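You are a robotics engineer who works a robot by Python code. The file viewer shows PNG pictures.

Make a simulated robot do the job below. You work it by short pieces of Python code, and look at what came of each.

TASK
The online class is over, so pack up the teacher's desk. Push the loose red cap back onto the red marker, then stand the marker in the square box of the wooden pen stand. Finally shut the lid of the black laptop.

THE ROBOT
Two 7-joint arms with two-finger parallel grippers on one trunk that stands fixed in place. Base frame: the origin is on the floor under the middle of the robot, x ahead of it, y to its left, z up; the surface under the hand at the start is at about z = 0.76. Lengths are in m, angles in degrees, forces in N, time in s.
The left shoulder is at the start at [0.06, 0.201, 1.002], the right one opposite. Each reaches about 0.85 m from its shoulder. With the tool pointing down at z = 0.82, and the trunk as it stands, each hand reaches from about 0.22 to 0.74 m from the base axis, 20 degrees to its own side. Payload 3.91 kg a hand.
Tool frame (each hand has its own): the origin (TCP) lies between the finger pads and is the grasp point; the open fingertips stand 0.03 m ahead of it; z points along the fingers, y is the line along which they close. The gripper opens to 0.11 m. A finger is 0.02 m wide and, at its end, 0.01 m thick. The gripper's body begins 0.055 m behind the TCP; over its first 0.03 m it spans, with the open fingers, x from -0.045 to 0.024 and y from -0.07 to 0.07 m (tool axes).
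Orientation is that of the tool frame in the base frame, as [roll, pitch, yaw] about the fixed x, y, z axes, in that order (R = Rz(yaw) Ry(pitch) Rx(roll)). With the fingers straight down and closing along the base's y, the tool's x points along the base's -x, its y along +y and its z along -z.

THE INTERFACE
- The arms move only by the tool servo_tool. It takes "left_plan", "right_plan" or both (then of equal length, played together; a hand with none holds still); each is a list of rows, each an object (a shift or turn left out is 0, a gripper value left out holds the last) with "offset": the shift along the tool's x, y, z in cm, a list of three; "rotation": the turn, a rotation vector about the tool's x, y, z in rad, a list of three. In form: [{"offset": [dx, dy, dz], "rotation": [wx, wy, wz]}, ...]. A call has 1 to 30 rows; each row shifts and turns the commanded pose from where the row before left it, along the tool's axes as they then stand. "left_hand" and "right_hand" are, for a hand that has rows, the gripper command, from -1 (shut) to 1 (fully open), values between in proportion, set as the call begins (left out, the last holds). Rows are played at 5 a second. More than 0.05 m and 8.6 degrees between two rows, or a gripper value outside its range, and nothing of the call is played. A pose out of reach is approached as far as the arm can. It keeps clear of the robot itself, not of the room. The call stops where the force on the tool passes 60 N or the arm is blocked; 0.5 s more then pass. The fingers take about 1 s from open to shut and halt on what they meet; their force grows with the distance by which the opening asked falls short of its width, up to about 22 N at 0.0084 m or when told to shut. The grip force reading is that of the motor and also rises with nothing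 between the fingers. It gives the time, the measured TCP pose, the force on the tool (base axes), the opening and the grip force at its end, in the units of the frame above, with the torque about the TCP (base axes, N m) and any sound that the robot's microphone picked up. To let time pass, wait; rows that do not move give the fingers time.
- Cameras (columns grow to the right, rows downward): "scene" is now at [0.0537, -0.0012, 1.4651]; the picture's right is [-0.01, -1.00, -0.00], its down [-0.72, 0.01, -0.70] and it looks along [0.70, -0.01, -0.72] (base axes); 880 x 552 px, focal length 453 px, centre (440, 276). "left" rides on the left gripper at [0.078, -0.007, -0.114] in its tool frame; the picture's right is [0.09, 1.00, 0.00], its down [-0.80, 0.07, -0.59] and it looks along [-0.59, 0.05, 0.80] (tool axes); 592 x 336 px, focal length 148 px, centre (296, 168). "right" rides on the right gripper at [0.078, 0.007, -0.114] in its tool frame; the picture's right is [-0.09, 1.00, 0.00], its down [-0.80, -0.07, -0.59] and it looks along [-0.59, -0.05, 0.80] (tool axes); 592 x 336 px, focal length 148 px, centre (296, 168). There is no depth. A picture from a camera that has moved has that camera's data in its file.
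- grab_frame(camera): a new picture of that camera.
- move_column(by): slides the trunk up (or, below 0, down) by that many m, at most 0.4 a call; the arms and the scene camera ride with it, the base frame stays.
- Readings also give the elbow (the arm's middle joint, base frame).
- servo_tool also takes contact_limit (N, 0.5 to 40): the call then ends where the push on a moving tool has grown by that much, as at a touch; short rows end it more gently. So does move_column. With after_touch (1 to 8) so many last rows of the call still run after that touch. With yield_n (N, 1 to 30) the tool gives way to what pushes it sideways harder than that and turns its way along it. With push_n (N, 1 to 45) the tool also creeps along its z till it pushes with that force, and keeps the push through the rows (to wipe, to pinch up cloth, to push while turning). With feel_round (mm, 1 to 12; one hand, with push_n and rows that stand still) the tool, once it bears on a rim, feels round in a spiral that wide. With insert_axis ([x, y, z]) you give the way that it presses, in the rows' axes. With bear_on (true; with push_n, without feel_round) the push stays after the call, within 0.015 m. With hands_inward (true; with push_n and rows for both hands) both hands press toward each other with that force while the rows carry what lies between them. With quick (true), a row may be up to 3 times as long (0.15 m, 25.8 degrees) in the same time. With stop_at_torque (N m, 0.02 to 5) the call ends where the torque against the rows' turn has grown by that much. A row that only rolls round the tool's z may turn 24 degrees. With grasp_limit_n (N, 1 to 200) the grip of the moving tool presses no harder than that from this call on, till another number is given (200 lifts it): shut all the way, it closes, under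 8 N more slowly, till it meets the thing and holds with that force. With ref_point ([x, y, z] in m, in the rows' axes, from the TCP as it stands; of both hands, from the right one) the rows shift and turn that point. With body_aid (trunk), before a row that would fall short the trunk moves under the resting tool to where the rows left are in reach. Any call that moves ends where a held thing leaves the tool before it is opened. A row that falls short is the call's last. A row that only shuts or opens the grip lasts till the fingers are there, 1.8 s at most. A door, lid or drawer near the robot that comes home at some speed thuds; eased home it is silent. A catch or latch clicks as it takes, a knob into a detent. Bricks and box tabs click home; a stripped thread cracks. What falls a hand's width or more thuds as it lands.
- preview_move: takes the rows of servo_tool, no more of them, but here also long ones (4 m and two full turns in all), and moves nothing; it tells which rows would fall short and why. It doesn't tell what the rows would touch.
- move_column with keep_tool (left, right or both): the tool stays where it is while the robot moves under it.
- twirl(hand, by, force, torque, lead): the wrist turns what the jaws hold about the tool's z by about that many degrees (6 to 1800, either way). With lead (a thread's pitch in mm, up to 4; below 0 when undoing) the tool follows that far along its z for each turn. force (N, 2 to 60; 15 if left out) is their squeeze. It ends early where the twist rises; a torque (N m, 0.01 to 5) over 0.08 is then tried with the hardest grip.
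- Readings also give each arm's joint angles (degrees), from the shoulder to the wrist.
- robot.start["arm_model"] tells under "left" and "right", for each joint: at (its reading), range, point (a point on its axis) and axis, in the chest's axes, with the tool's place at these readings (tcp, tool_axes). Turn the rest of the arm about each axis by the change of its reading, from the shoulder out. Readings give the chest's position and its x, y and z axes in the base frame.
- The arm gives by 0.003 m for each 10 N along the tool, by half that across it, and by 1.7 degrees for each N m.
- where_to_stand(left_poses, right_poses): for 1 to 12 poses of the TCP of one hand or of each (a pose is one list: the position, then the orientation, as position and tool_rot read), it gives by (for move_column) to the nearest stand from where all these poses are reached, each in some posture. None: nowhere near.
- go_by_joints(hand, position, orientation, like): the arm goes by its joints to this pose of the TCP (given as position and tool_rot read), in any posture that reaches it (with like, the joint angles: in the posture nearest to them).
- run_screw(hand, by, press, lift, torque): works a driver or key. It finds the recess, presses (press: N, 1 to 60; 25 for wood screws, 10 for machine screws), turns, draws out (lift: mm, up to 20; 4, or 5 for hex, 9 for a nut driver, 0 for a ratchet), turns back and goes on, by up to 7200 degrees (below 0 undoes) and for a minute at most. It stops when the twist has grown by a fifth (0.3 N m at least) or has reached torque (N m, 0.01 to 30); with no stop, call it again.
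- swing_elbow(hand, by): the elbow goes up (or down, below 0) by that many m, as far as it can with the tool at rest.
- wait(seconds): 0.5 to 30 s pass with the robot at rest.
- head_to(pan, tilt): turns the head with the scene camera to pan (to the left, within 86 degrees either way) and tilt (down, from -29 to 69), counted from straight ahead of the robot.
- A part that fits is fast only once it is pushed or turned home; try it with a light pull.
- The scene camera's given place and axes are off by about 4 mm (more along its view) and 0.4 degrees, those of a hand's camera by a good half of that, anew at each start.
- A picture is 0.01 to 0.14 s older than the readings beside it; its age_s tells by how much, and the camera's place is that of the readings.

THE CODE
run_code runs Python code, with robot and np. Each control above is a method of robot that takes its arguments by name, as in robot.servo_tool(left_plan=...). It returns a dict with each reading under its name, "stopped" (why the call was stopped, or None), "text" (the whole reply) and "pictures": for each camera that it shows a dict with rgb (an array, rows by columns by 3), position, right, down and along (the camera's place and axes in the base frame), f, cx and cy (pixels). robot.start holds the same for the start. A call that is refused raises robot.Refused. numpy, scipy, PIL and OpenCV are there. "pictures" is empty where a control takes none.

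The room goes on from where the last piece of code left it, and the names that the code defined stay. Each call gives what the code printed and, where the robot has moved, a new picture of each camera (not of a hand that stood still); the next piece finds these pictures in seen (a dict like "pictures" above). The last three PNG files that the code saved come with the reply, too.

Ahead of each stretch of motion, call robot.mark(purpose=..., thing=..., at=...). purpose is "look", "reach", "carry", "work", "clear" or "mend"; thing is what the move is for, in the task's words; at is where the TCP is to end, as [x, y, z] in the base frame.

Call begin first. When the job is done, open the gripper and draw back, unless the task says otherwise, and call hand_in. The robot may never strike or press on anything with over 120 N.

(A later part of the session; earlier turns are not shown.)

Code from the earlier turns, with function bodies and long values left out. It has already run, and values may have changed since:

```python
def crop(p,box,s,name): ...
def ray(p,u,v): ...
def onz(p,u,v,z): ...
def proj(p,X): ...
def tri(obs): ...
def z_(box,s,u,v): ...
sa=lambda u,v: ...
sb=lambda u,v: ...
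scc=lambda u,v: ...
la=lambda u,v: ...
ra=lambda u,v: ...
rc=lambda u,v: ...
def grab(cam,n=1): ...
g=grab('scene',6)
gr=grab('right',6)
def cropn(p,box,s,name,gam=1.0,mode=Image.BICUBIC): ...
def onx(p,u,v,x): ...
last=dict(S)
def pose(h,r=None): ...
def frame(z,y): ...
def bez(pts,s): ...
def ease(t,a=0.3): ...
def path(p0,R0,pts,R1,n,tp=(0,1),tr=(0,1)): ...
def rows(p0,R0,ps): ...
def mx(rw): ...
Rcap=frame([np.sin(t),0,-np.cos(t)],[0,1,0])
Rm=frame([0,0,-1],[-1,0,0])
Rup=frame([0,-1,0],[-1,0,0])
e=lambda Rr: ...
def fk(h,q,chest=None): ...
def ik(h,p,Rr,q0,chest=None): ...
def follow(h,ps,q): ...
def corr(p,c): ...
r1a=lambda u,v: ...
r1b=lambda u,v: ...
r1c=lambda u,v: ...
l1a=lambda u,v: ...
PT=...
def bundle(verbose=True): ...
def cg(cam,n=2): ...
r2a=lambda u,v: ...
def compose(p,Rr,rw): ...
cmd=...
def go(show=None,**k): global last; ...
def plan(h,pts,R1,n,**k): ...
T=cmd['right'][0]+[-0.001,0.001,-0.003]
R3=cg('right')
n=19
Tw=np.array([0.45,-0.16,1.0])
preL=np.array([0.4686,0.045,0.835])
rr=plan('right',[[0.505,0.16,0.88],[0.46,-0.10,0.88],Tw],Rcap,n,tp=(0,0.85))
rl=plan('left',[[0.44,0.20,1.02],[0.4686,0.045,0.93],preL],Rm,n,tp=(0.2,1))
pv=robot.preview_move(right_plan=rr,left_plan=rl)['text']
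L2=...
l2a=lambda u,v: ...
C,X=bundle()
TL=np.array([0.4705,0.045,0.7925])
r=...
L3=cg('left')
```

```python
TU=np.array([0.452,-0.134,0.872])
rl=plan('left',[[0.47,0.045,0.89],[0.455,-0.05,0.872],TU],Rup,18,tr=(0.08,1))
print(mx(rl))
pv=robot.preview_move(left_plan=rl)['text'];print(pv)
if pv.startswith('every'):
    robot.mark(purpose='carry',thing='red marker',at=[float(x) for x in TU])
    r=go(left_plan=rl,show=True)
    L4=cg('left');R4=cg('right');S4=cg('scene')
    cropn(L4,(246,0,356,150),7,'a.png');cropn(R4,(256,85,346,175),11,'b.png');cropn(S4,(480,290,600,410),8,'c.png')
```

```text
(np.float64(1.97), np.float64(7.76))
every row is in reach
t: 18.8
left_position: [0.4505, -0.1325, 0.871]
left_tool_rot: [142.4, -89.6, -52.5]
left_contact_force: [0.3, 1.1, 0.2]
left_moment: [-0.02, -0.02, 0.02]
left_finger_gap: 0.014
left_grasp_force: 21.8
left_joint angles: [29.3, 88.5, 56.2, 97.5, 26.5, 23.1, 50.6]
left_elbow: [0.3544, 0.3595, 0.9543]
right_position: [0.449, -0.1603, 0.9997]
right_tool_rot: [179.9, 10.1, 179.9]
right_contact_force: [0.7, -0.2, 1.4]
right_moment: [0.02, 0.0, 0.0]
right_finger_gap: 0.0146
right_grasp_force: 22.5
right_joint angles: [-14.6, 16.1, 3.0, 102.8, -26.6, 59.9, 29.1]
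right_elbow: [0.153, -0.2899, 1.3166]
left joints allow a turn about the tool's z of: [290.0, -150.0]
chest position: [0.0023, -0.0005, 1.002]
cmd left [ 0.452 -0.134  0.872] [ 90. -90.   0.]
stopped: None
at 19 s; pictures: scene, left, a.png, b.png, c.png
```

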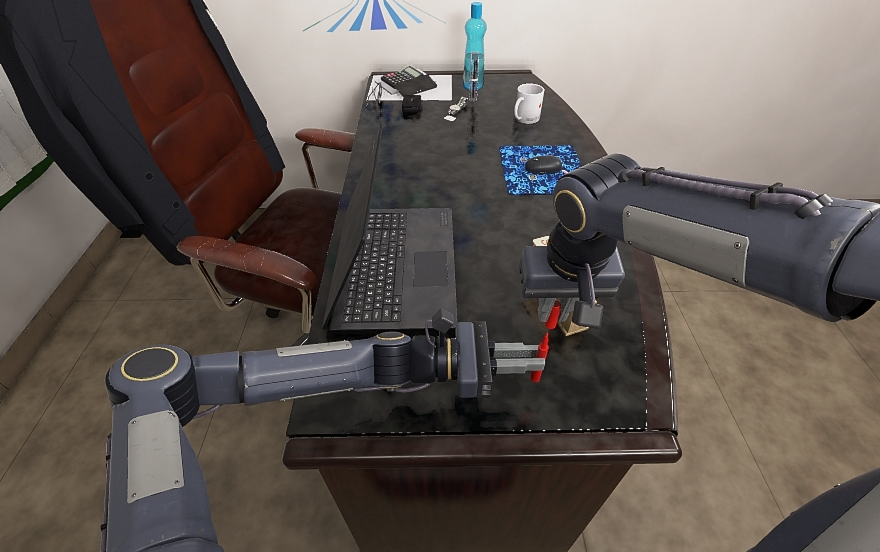

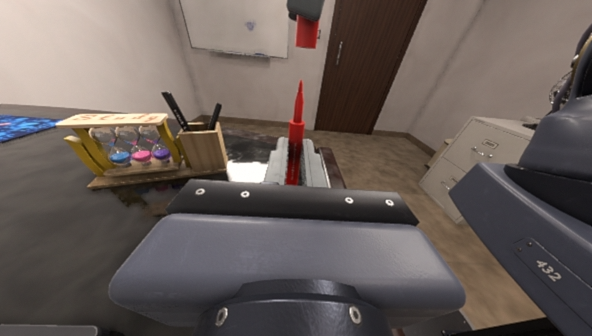

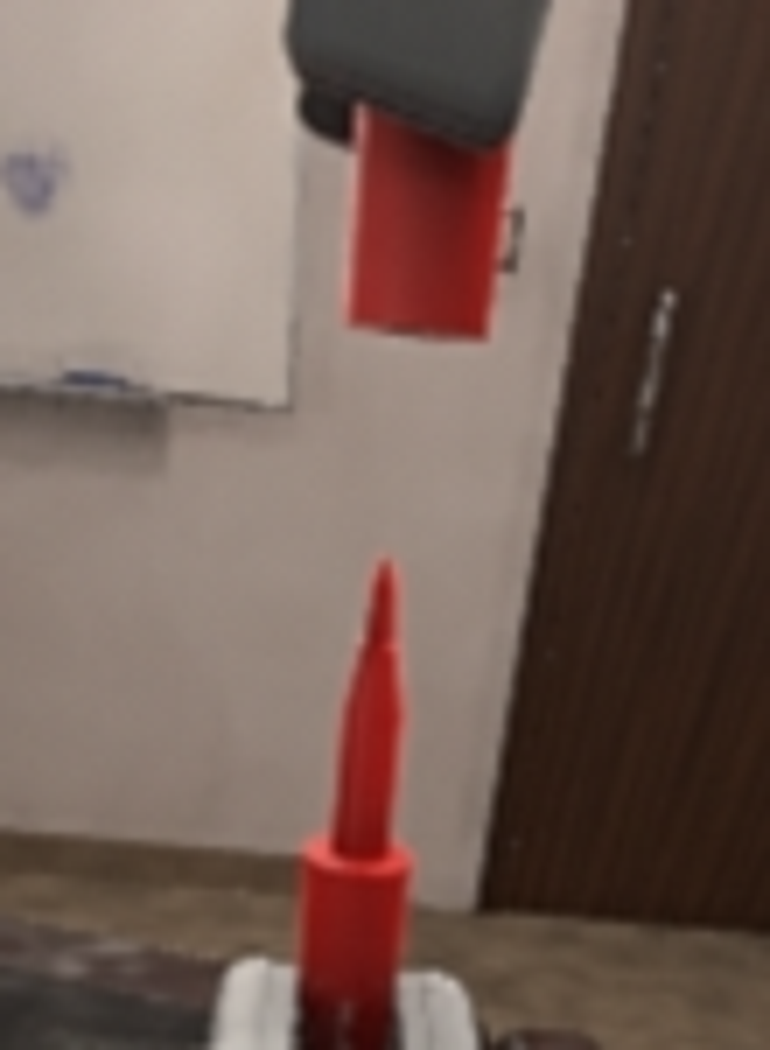

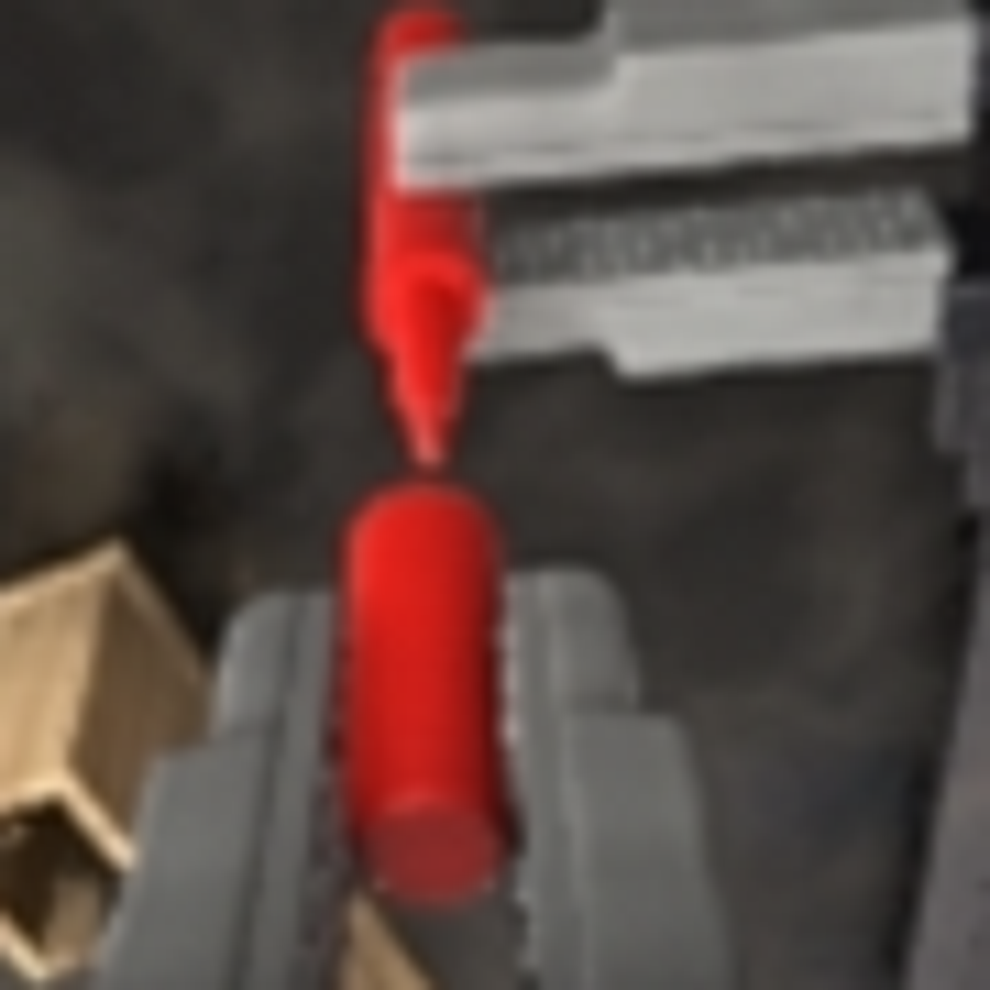

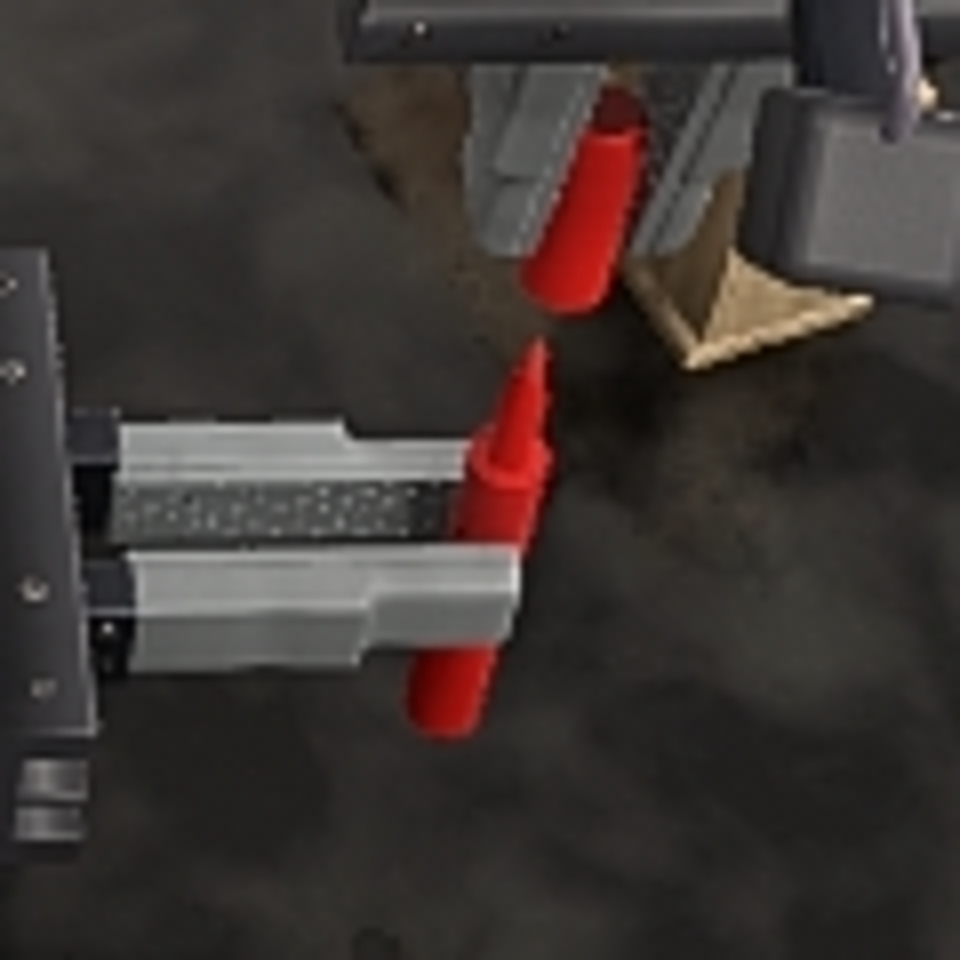

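```python
l4=lambda u,v:(L4,)+z_((246,0),7,u,v)
r4=lambda u,v:(R4,)+z_((256,85),11,u,v)
s4=lambda u,v:(S4,)+z_((480,290),8,u,v)
O={'tip':[l4(387,553),r4(430,468),s4(540,335)],'sh':[l4(357,857),r4(426,303),s4(510,458)],'mouth':[l4(418,332),r4(421,545),s4(565,280)]}
for k,o in O.items(): print(k,tri(o),tri(o[:2]),tri([o[0],o[2]]))
print('butt',onx(*r4(417,45),0.451),onx(*s4(443,712),0.451))
print('captop',onx(*r4(434,850),0.451),onx(*s4(617,112),0.451))
```

```text
tip (array([ 0.4508, -0.1583,  0.936 ]), [0.0007, 0.0008, 0.0001]) (array([ 0.4508, -0.1584,  0.9361]), [0.0007, 0.0007]) (array([ 0.4505, -0.1582,  0.9359]), [0.0003, 0.0003])
sh (array([ 0.4501, -0.1586,  0.8994]), [0.0001, 0.0003, 0.0004]) (array([ 0.4502, -0.1585,  0.8996]), [0.0001, 0.0001]) (array([ 0.45  , -0.1586,  0.8994]), [0.0002, 0.0002])
mouth (array([ 0.4487, -0.1592,  0.9555]), [0.0006, 0.0001, 0.0005]) (array([ 0.4489, -0.1592,  0.9557]), [0.0003, 0.0003]) (array([ 0.4488, -0.1591,  0.9556]), [0.0005, 0.0005])
butt [ 0.451  -0.1596  0.807 ] [ 0.451  -0.1594  0.8075]
captop [ 0.451  -0.1585  0.9978] [ 0.451  -0.1612  0.9976]
at 19 s; pictures: none, as the robot has not moved
```

```python
c0=cmd['right'][0].copy()
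T=c0+[0.0017,0.0007,-0.030]
robot.mark(purpose='carry',thing='red cap',at=[float(x) for x in c0+[0.0017,0.0007,-0.056]])
r=go(right_plan=plan('right',[c0+[0.0017,0.0007,-0.01],T],Rcap,7),contact_limit=4,show=True)
def look3():
    global L4,R4,S4
    L4=cg('left');R4=cg('right');S4=cg('scene')
    cropn(L4,(246,0,356,150),7,'a.png');cropn(R4,(256,85,346,175),11,'b.png');cropn(S4,(480,290,600,410),8,'c.png')
look3()
```

```text
t: 20.6
left_position: [0.4505, -0.1327, 0.8711]
left_tool_rot: [145.4, -89.5, -55.4]
left_contact_force: [0.0, -0.4, -0.8]
left_moment: [0.02, -0.01, 0.02]
left_finger_gap: 0.014
left_grasp_force: 22.2
left_joint angles: [29.2, 88.4, 56.2, 97.5, 26.5, 23.1, 50.6]
left_elbow: [0.3551, 0.3584, 0.9533]
right_position: [0.4502, -0.159, 0.9697]
right_tool_rot: [179.9, 10.1, 179.9]
right_contact_force: [0.9, -0.4, -0.2]
right_moment: [0.0, -0.03, -0.02]
right_finger_gap: 0.0146
right_grasp_force: 21.9
right_joint angles: [-13.9, 18.5, 2.1, 105.4, -27.9, 54.8, 30.2]
right_elbow: [0.1627, -0.2865, 1.3133]
right joints allow a turn about the tool's z of: [150.0, -220.0]
chest position: [0.0024, -0.0005, 1.002]
cmd right [ 0.4517 -0.1593  0.97  ] [-180.   10. -180.]
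stopped: None
at 21 s; pictures: scene, right, a.png, b.png, c.png
```

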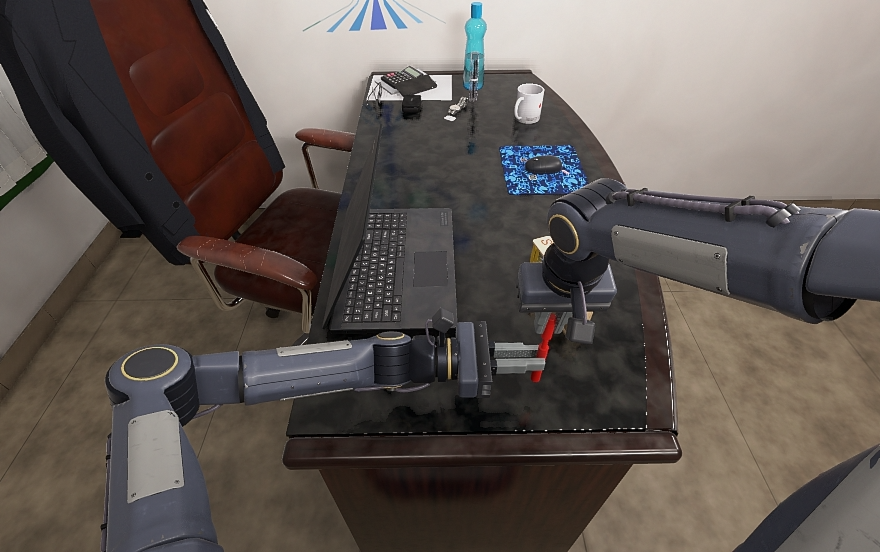

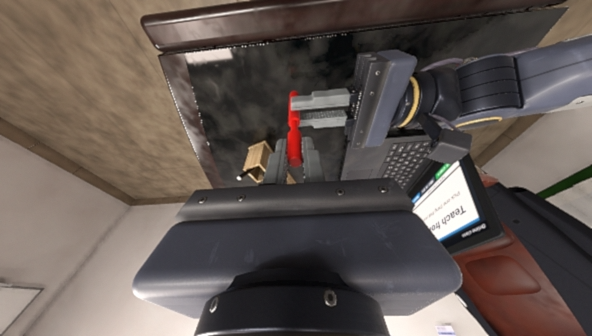

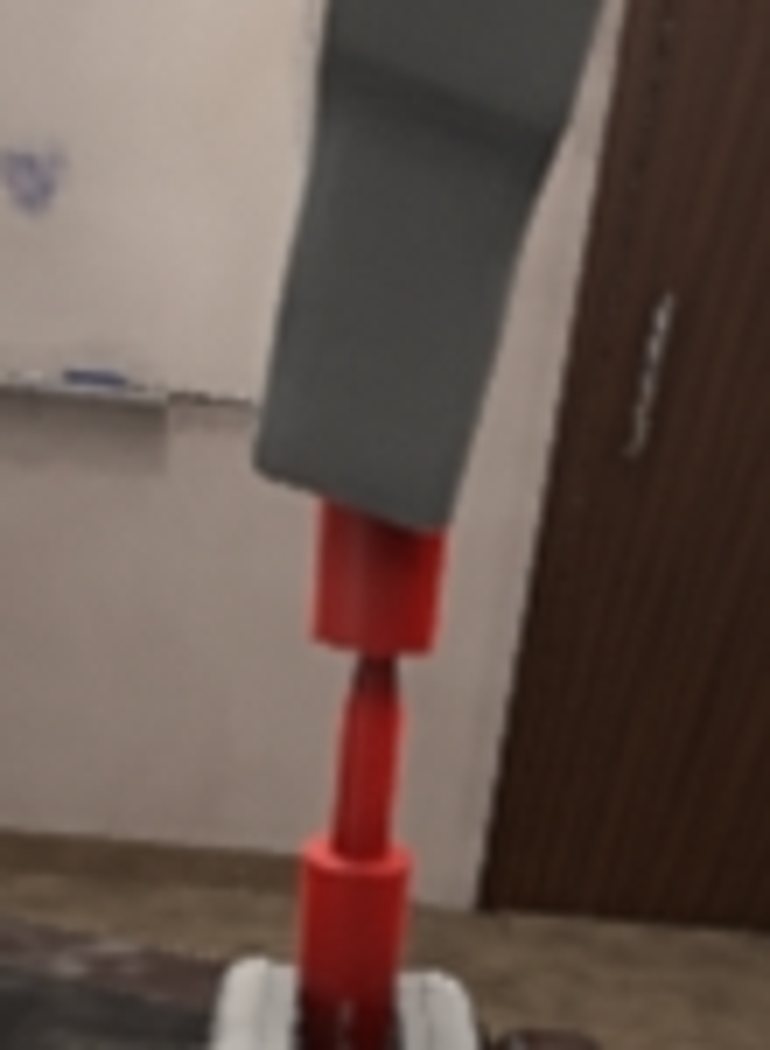

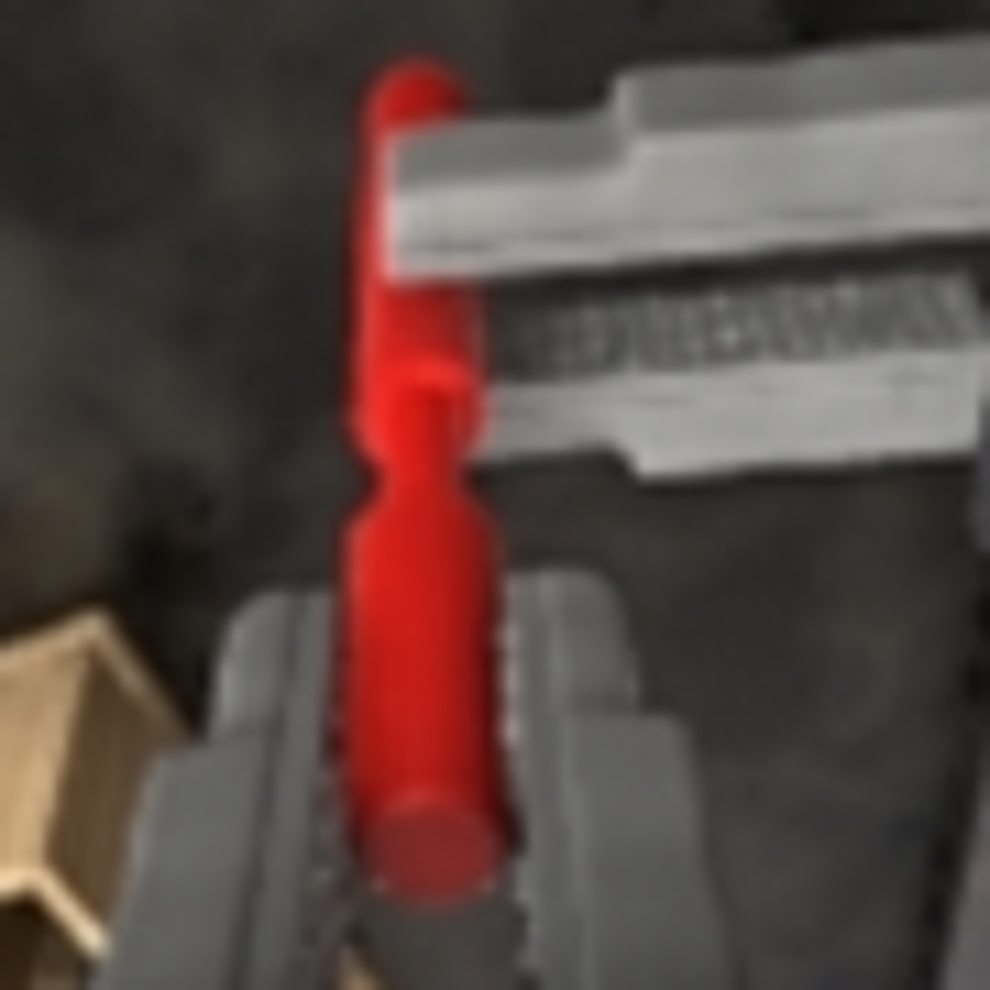

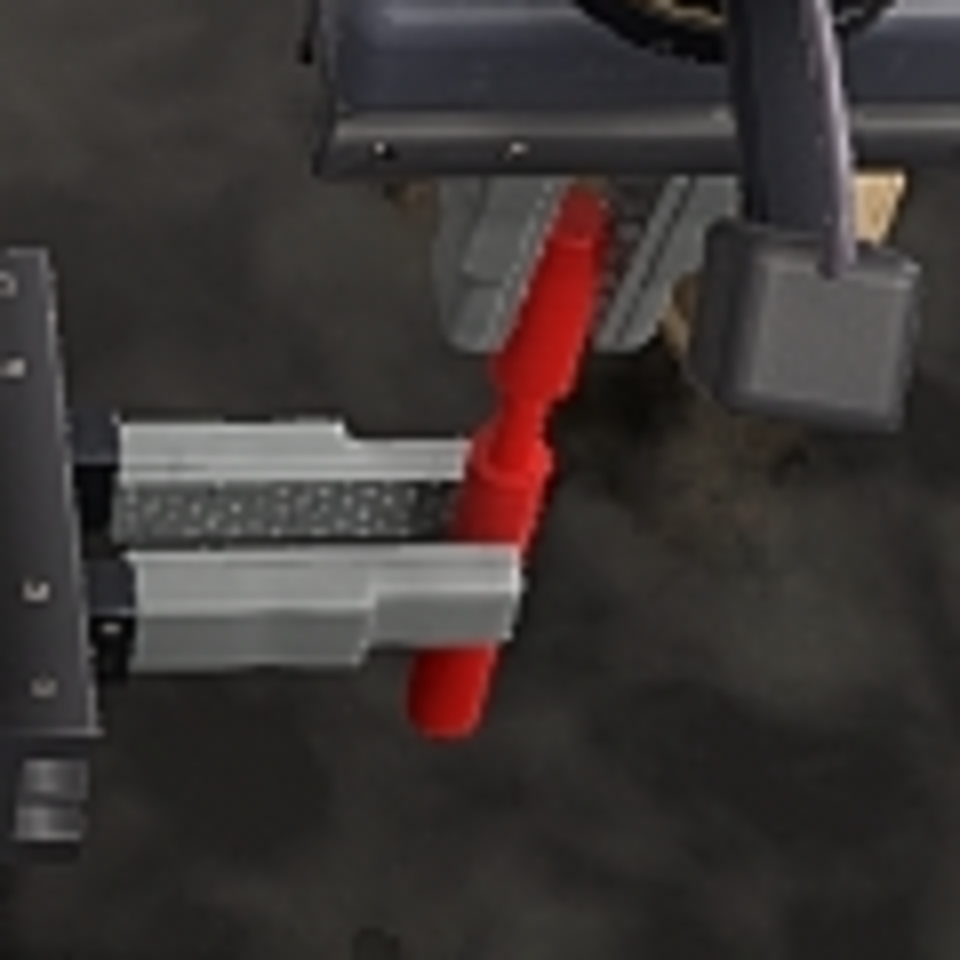

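```python
def steps(h,ds):
    p,Rr=cmd[h];out=[]
    for d in ds: p=p+np.array(d,float);out.append((p,Rr))
    return rows(*cmd[h],out)
dz=[3,4,4,4,3,3,2,2,1.5,1.5,1,1,1,1,1,1]
robot.mark(purpose='work',thing='red cap',at=[float(x) for x in cmd['right'][0]+[0,0,-0.028]])
r=go(right_plan=steps('right',[[0,0,-d/1000] for d in dz])+[{},{}],contact_limit=18,show=True)
look3()
```

```text
t: 24.4
left_position: [0.451, -0.133, 0.8689]
left_tool_rot: [169.3, -89.1, -78.8]
left_contact_force: [4.5, -1.3, -10.6]
left_mean force: [2.86, -1.36, -10.8]
left_moment: [0.26, 0.1, 0.1]
left_finger_gap: 0.014
left_grasp_force: 22.3
left_joint angles: [29.3, 88.5, 56.1, 97.6, 26.5, 22.3, 50.4]
left_elbow: [0.3547, 0.3603, 0.9531]
right_position: [0.4511, -0.1596, 0.9403]
right_tool_rot: [179.7, 10.0, 179.8]
right_contact_force: [-3.4, 1.0, 11.4]
right_mean force: [-3.56, 1.27, 11.03]
right_moment: [0.14, 0.13, 0.0]
right_finger_gap: 0.0146
right_grasp_force: 21.7
right_joint angles: [-12.9, 20.9, 1.1, 108.1, -29.2, 49.3, 31.2]
right_elbow: [0.1758, -0.2851, 1.3055]
right joints allow a turn about the tool's z of: [220.0, -220.0]
chest position: [0.0024, -0.0005, 1.002]
heard: snap
cmd right [ 0.4517 -0.1593  0.936 ] [-180.   10. -180.]
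stopped: None
at 24 s; pictures: scene, right, left, a.png, b.png, c.png
```

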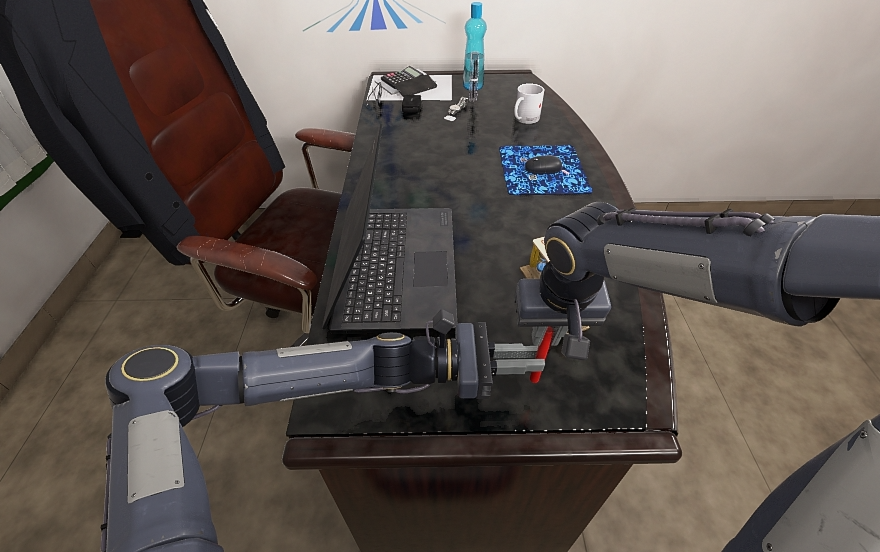

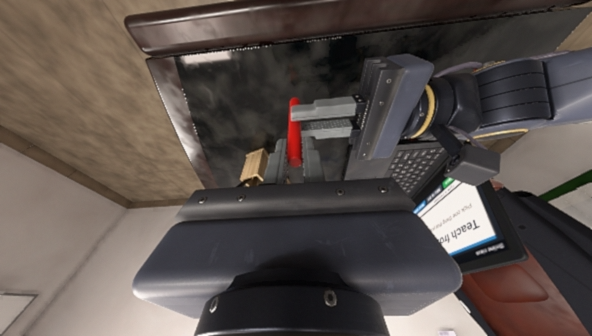

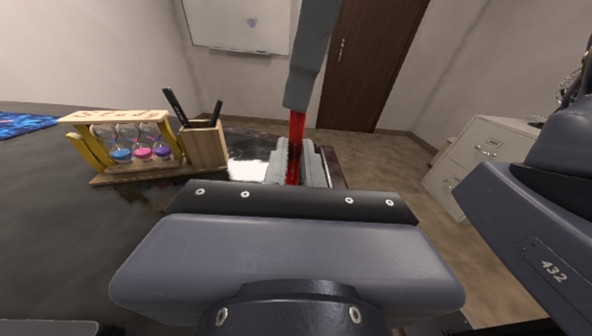

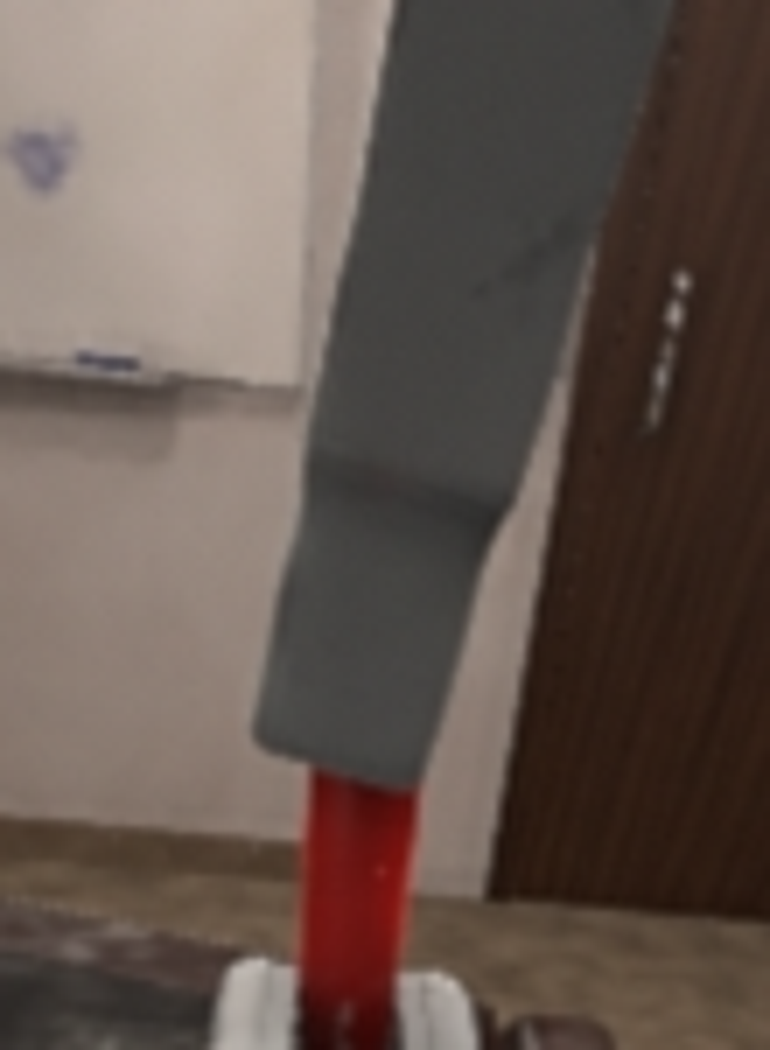

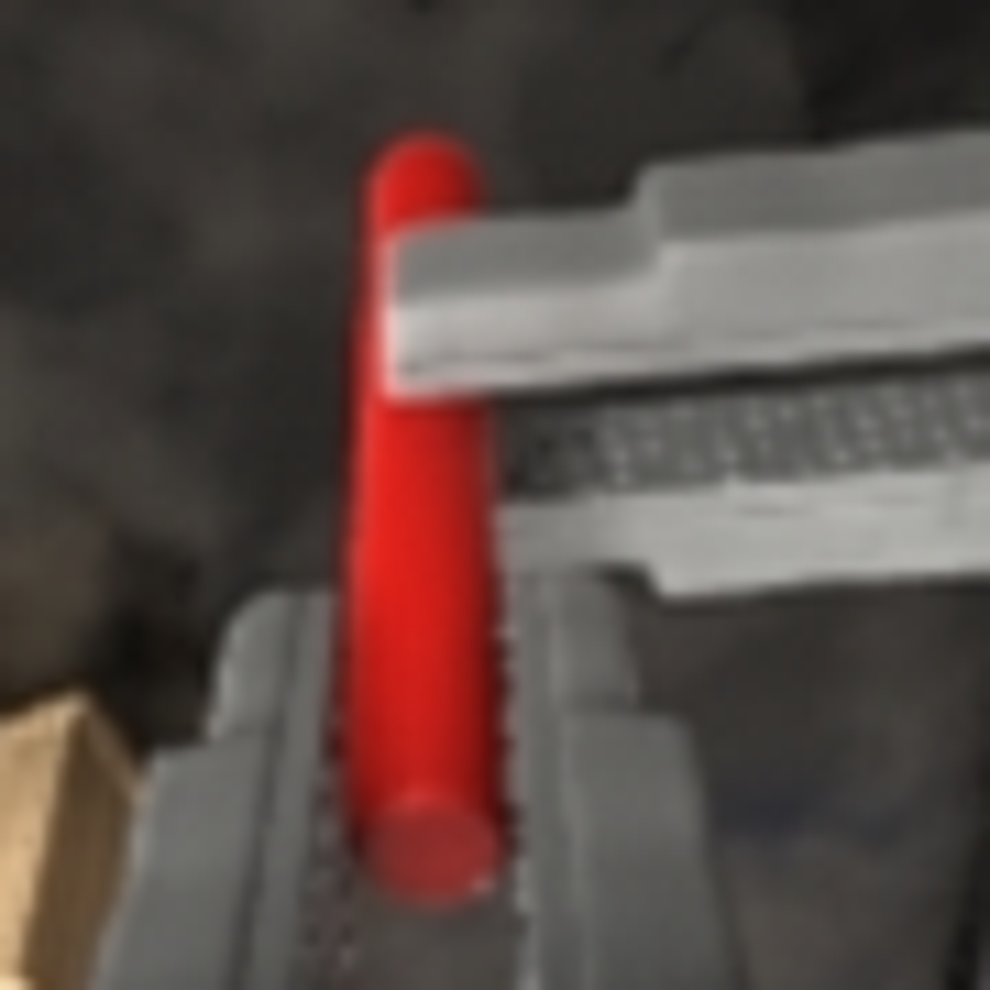

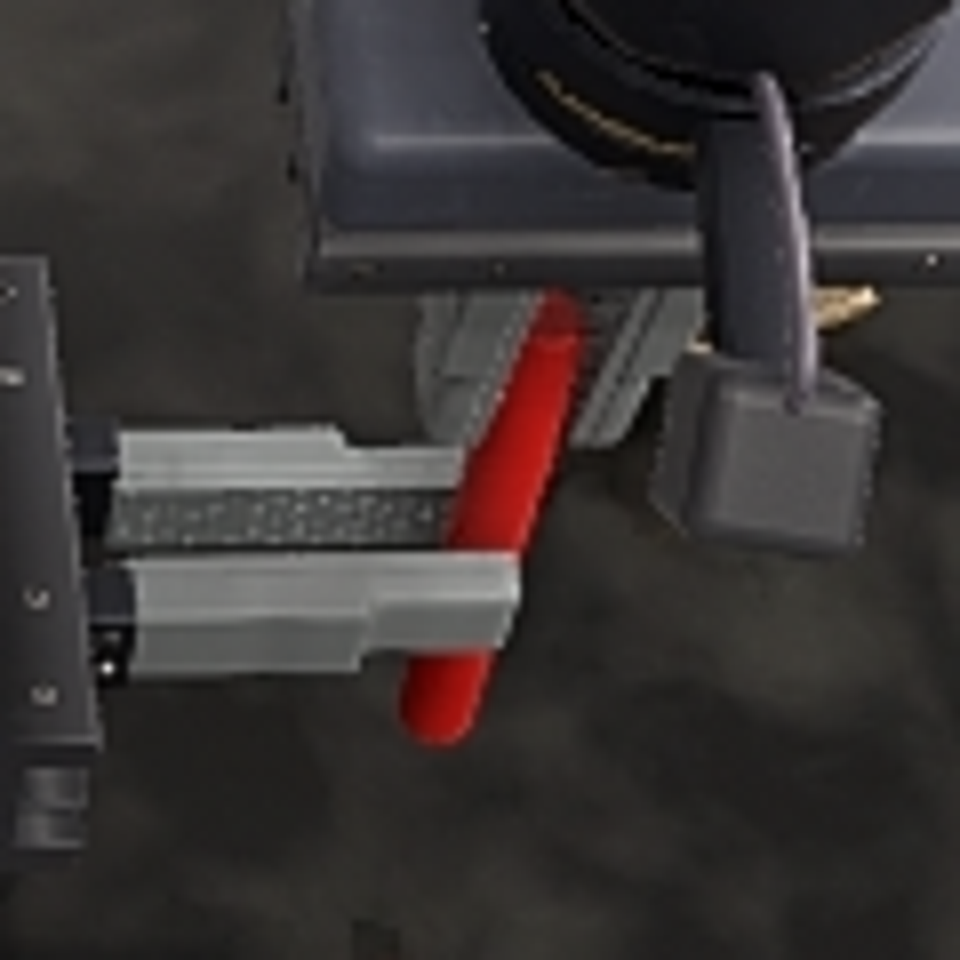

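```python
robot.mark(purpose='work',thing='red cap',at=[float(x) for x in cmd['right'][0]+[0,0,0.0085]])
r=go(right_plan=steps('right',[[0,0,d/1000] for d in (3,3,1.5,1)])+[{},{},{}],show=True)
look3()
cropn(L4,(140,75,240,185),10,'b.png')
```

```text
t: 25.9
left_position: [0.4505, -0.1326, 0.8725]
left_tool_rot: [145.4, -89.5, -54.9]
left_contact_force: [3.0, -1.9, 0.1]
left_mean force: [3.55, -2.49, -0.04]
left_moment: [0.05, 0.15, 0.14]
left_finger_gap: 0.014
left_grasp_force: 22.4
left_joint angles: [29.4, 88.6, 56.5, 97.7, 26.6, 22.5, 50.4]
left_elbow: [0.3576, 0.361, 0.9502]
right_position: [0.4506, -0.1609, 0.9442]
right_tool_rot: [179.7, 9.7, 179.7]
right_contact_force: [-3.3, 1.5, -0.2]
right_mean force: [-3.15, 2.13, 0.16]
right_moment: [0.06, 0.14, -0.01]
right_finger_gap: 0.0146
right_grasp_force: 21.7
right_joint angles: [-13.1, 20.6, 1.2, 107.6, -28.9, 50.5, 31.0]
right_elbow: [0.1743, -0.2844, 1.3103]
right joints allow a turn about the tool's z of: [220.0, -220.0]
chest position: [0.0024, -0.0005, 1.002]
cmd right [ 0.4517 -0.1593  0.9445] [-180.   10. -180.]
stopped: None
at 26 s; pictures: scene, right, left, a.png, c.png, b.png
```

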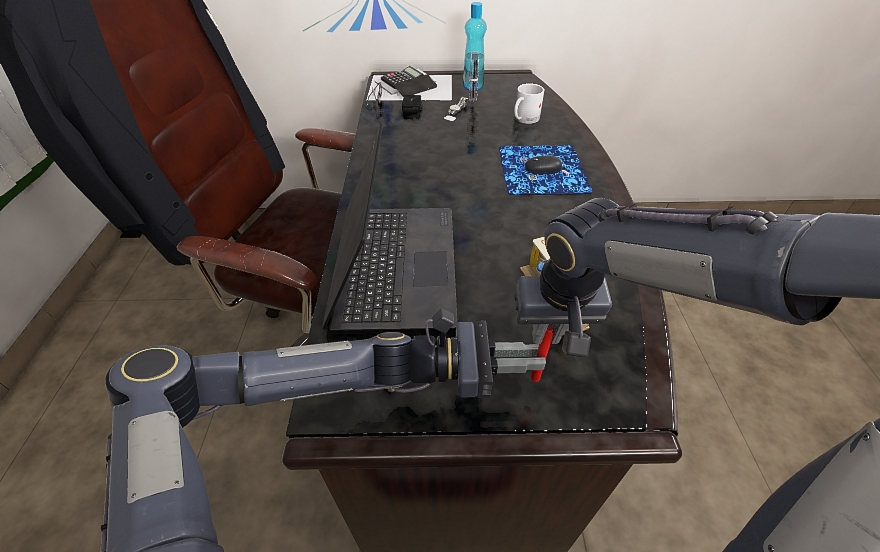

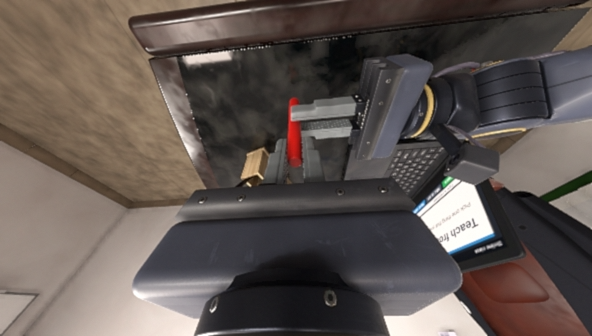

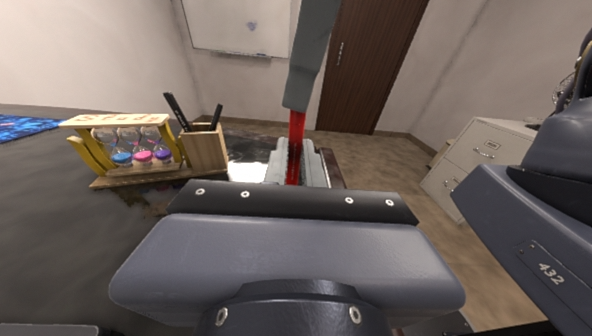

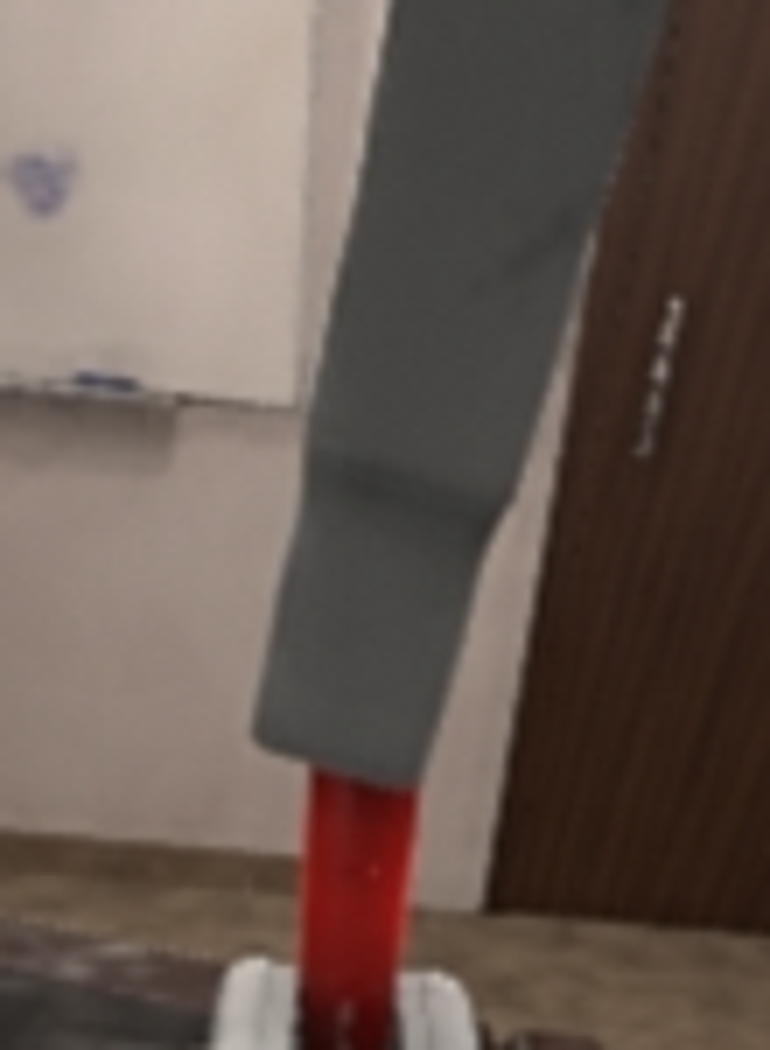

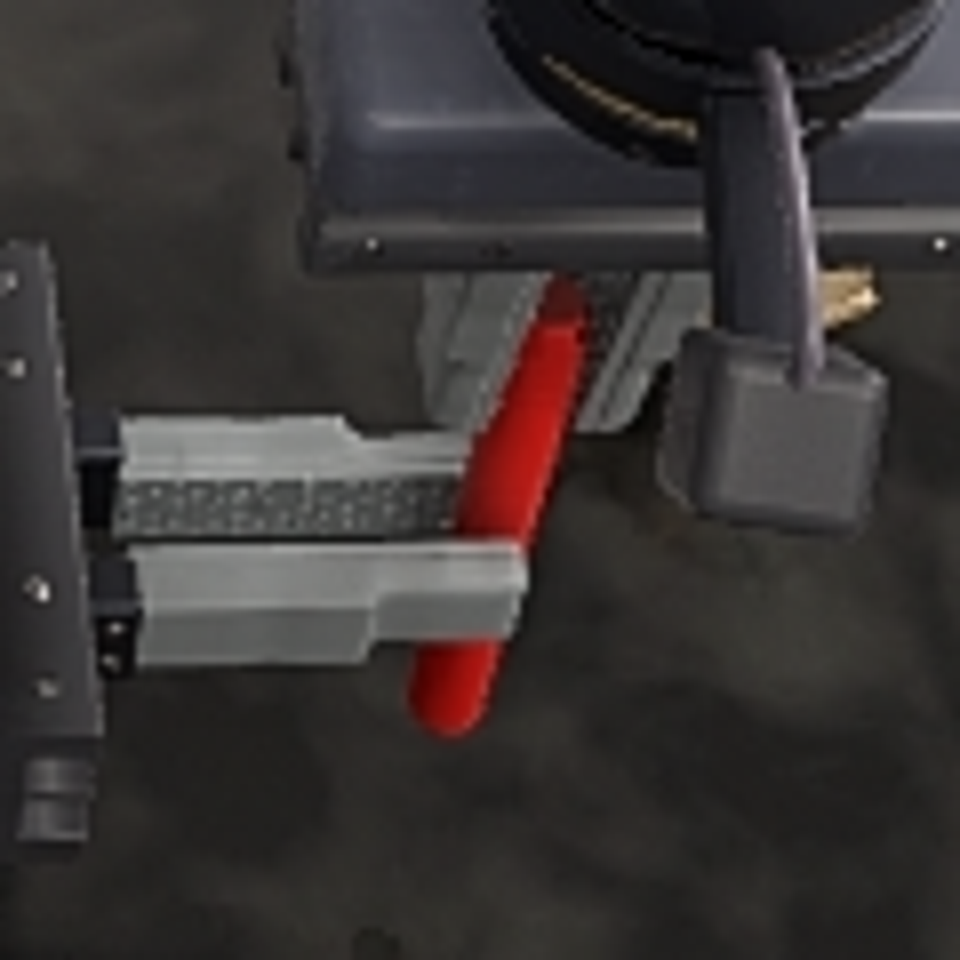

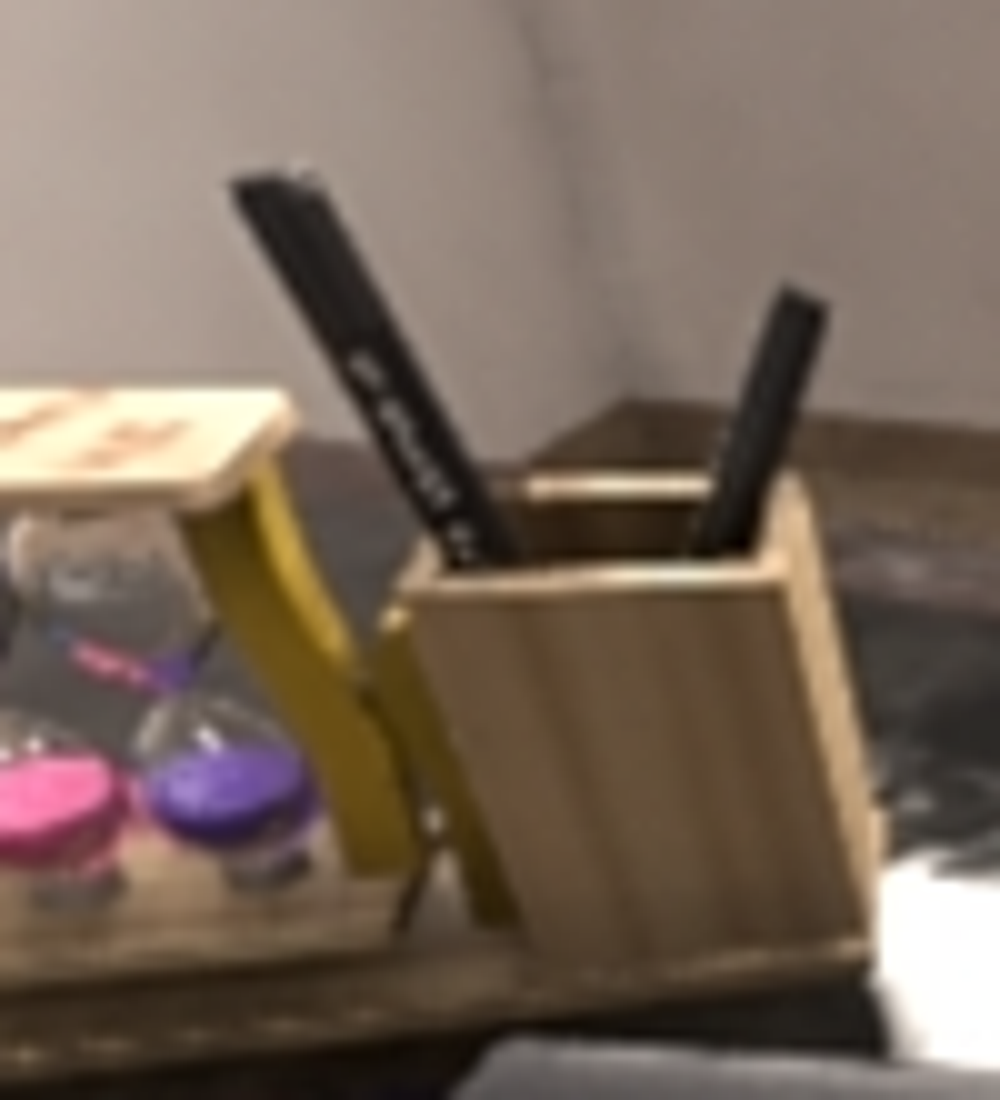

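```python
robot.mark(purpose='work',thing='red cap',at=[float(x) for x in cmd['right'][0]+[0,0,0.002]])
L5=L4
r=go(right_plan=steps('right',[[0,0,d/1000] for d in (1,1)])+[{},{},{}],show=True)
st_pull=dict(last)
L4=cg('left');cropn(L4,(266,90,326,160),12,'a.png')
l5=lambda u,v:(L5['raw'],)+z_((140,75),10,u,v)
PT['bnl'].append(l5(782,578));PT['bnr'].append(l5(800,474));PT['bfl'].append(l5(398,592));PT['pen1'].append(l5(262,182))
PT['pen2']=[sb(815,543),rc(218,497),l5(806,295)]
C2,X2=bundle()
cs=lambda o:(corr(o[0],C2[o[0]['name']]),)+tuple(o[1:])
def plane(a,b):
    o,d1=ray(*cs(a));_,d2=ray(*cs(b));n=np.cross(d1,d2);n/=np.linalg.norm(n);return n,n@o
def lineat(pls,z):
    A=np.array([n[:2] for n,d in pls]);b=np.array([d-n[2]*z for n,d in pls]);s=np.linalg.lstsq(A,b,rcond=None)[0];return np.r_[s,z]
p1=[plane(sb(578,325),sb(552,560)),plane(rc(440,715),rc(432,520)),plane(l5(262,182),l5(485,560)),plane(r1c(315,742),r1c(500,490))]
p2=[plane(sb(815,543),sb(640,628)),plane(rc(218,497),rc(390,435)),plane(l5(806,295),l5(722,550)),plane(r1c(0,535),r1c(280,432))]
bc=np.mean([X2[k] for k in('bnl','bnr','bfr','bfl')],0)
ua=X2['bfl']+X2['bfr']-X2['bnl']-X2['bnr'];ua[2]=0;ua/=np.linalg.norm(ua);va=np.cross([0,0,1],ua)
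loc=lambda P:np.array([(P-bc)@ua,(P-bc)@va,P[2]])
print(bc,np.degrees(np.arctan2(ua[1],ua[0])),[loc(X2[k]) for k in('bnl','bnr','bfr','bfl')])
for z in(0.89,0.87,0.84,0.80,0.767): print(z,loc(lineat(p1,z)),loc(lineat(p2,z)))
cropn(g,(550,255,612,325),15,'b.png',0.6);cropn(gr,(260,138,300,180),24,'c.png',0.6)
```

```text
t: 27.0
left_position: [0.4504, -0.1321, 0.8724]
left_tool_rot: [133.5, -89.7, -43.2]
left_contact_force: [3.5, -1.2, 1.1]
left_mean force: [2.8, -1.29, 1.88]
left_moment: [0.02, 0.12, 0.08]
left_finger_gap: 0.014
left_grasp_force: 22.4
left_joint angles: [29.4, 88.7, 56.6, 97.8, 26.6, 22.6, 50.3]
left_elbow: [0.3515, 0.3584, 0.9507]
right_position: [0.451, -0.1597, 0.9461]
right_tool_rot: [179.8, 9.8, 179.8]
right_contact_force: [-2.9, 0.4, -2.3]
right_mean force: [-2.86, 1.21, -1.49]
right_moment: [0.05, 0.1, -0.01]
right_finger_gap: 0.0146
right_grasp_force: 22.7
right_joint angles: [-13.3, 20.5, 1.2, 107.6, -29.0, 50.6, 31.2]
right_elbow: [0.1759, -0.2816, 1.3076]
right joints allow a turn about the tool's z of: [220.0, -220.0]
chest position: [0.0024, -0.0005, 1.002]
cmd right [ 0.4517 -0.1593  0.9465] [-180.   10. -180.]
stopped: None 

rms 0.6539764972824945
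scene [-0.0011 -0.0003  0.0011] [-0.0203 -0.1183  0.3455]
left [0.0008 0.0009 0.0002] [0.186  0.0994 0.0524]
right [ 0.0031 -0.0007  0.0007] [-0.3111 -0.4798 -0.1261]
tip [ 0.4704 -0.0184  0.767 ]
shoulder [0.4696 0.0167 0.769 ]
butt [0.4697 0.1064 0.7678]
captop [0.5231 0.1602 0.7997]
capbot [0.5216 0.16   0.7531]
lapfn [ 0.5878 -0.0374  0.7713]
bnl [ 0.575  -0.2479  0.8408]
bnr [ 0.5889 -0.289   0.8411]
bfr [ 0.6405 -0.2718  0.839 ]
bfl [ 0.6245 -0.231   0.8404]
basenl [ 0.5705 -0.244   0.7648]
pen1 [ 0.6296 -0.2431  0.8945]
pen2 [ 0.5794 -0.2873  0.8743]
[ 0.6072 -0.2599  0.8403] 18.651489083814926 [array([-0.0267,  0.0217,  0.8408]), array([-0.0266, -0.0217,  0.8411]), array([ 0.0277, -0.0219,  0.839 ]), array([0.0256, 0.0219, 0.8404])]
0.89 [0.0257 0.0093 0.89  ] [-0.0435 -0.0175  0.89  ]
0.87 [0.0221 0.0087 0.87  ] [-0.0332 -0.0121  0.87  ]
0.84 [0.0168 0.0078 0.84  ] [-0.0177 -0.004   0.84  ]
0.8 [0.0096 0.0066 0.8   ] [0.003  0.0067 0.8   ]
0.767 [0.0037 0.0056 0.767 ] [0.02   0.0156 0.767 ]
at 27 s; pictures: scene, left, a.png, b.png, c.png
```

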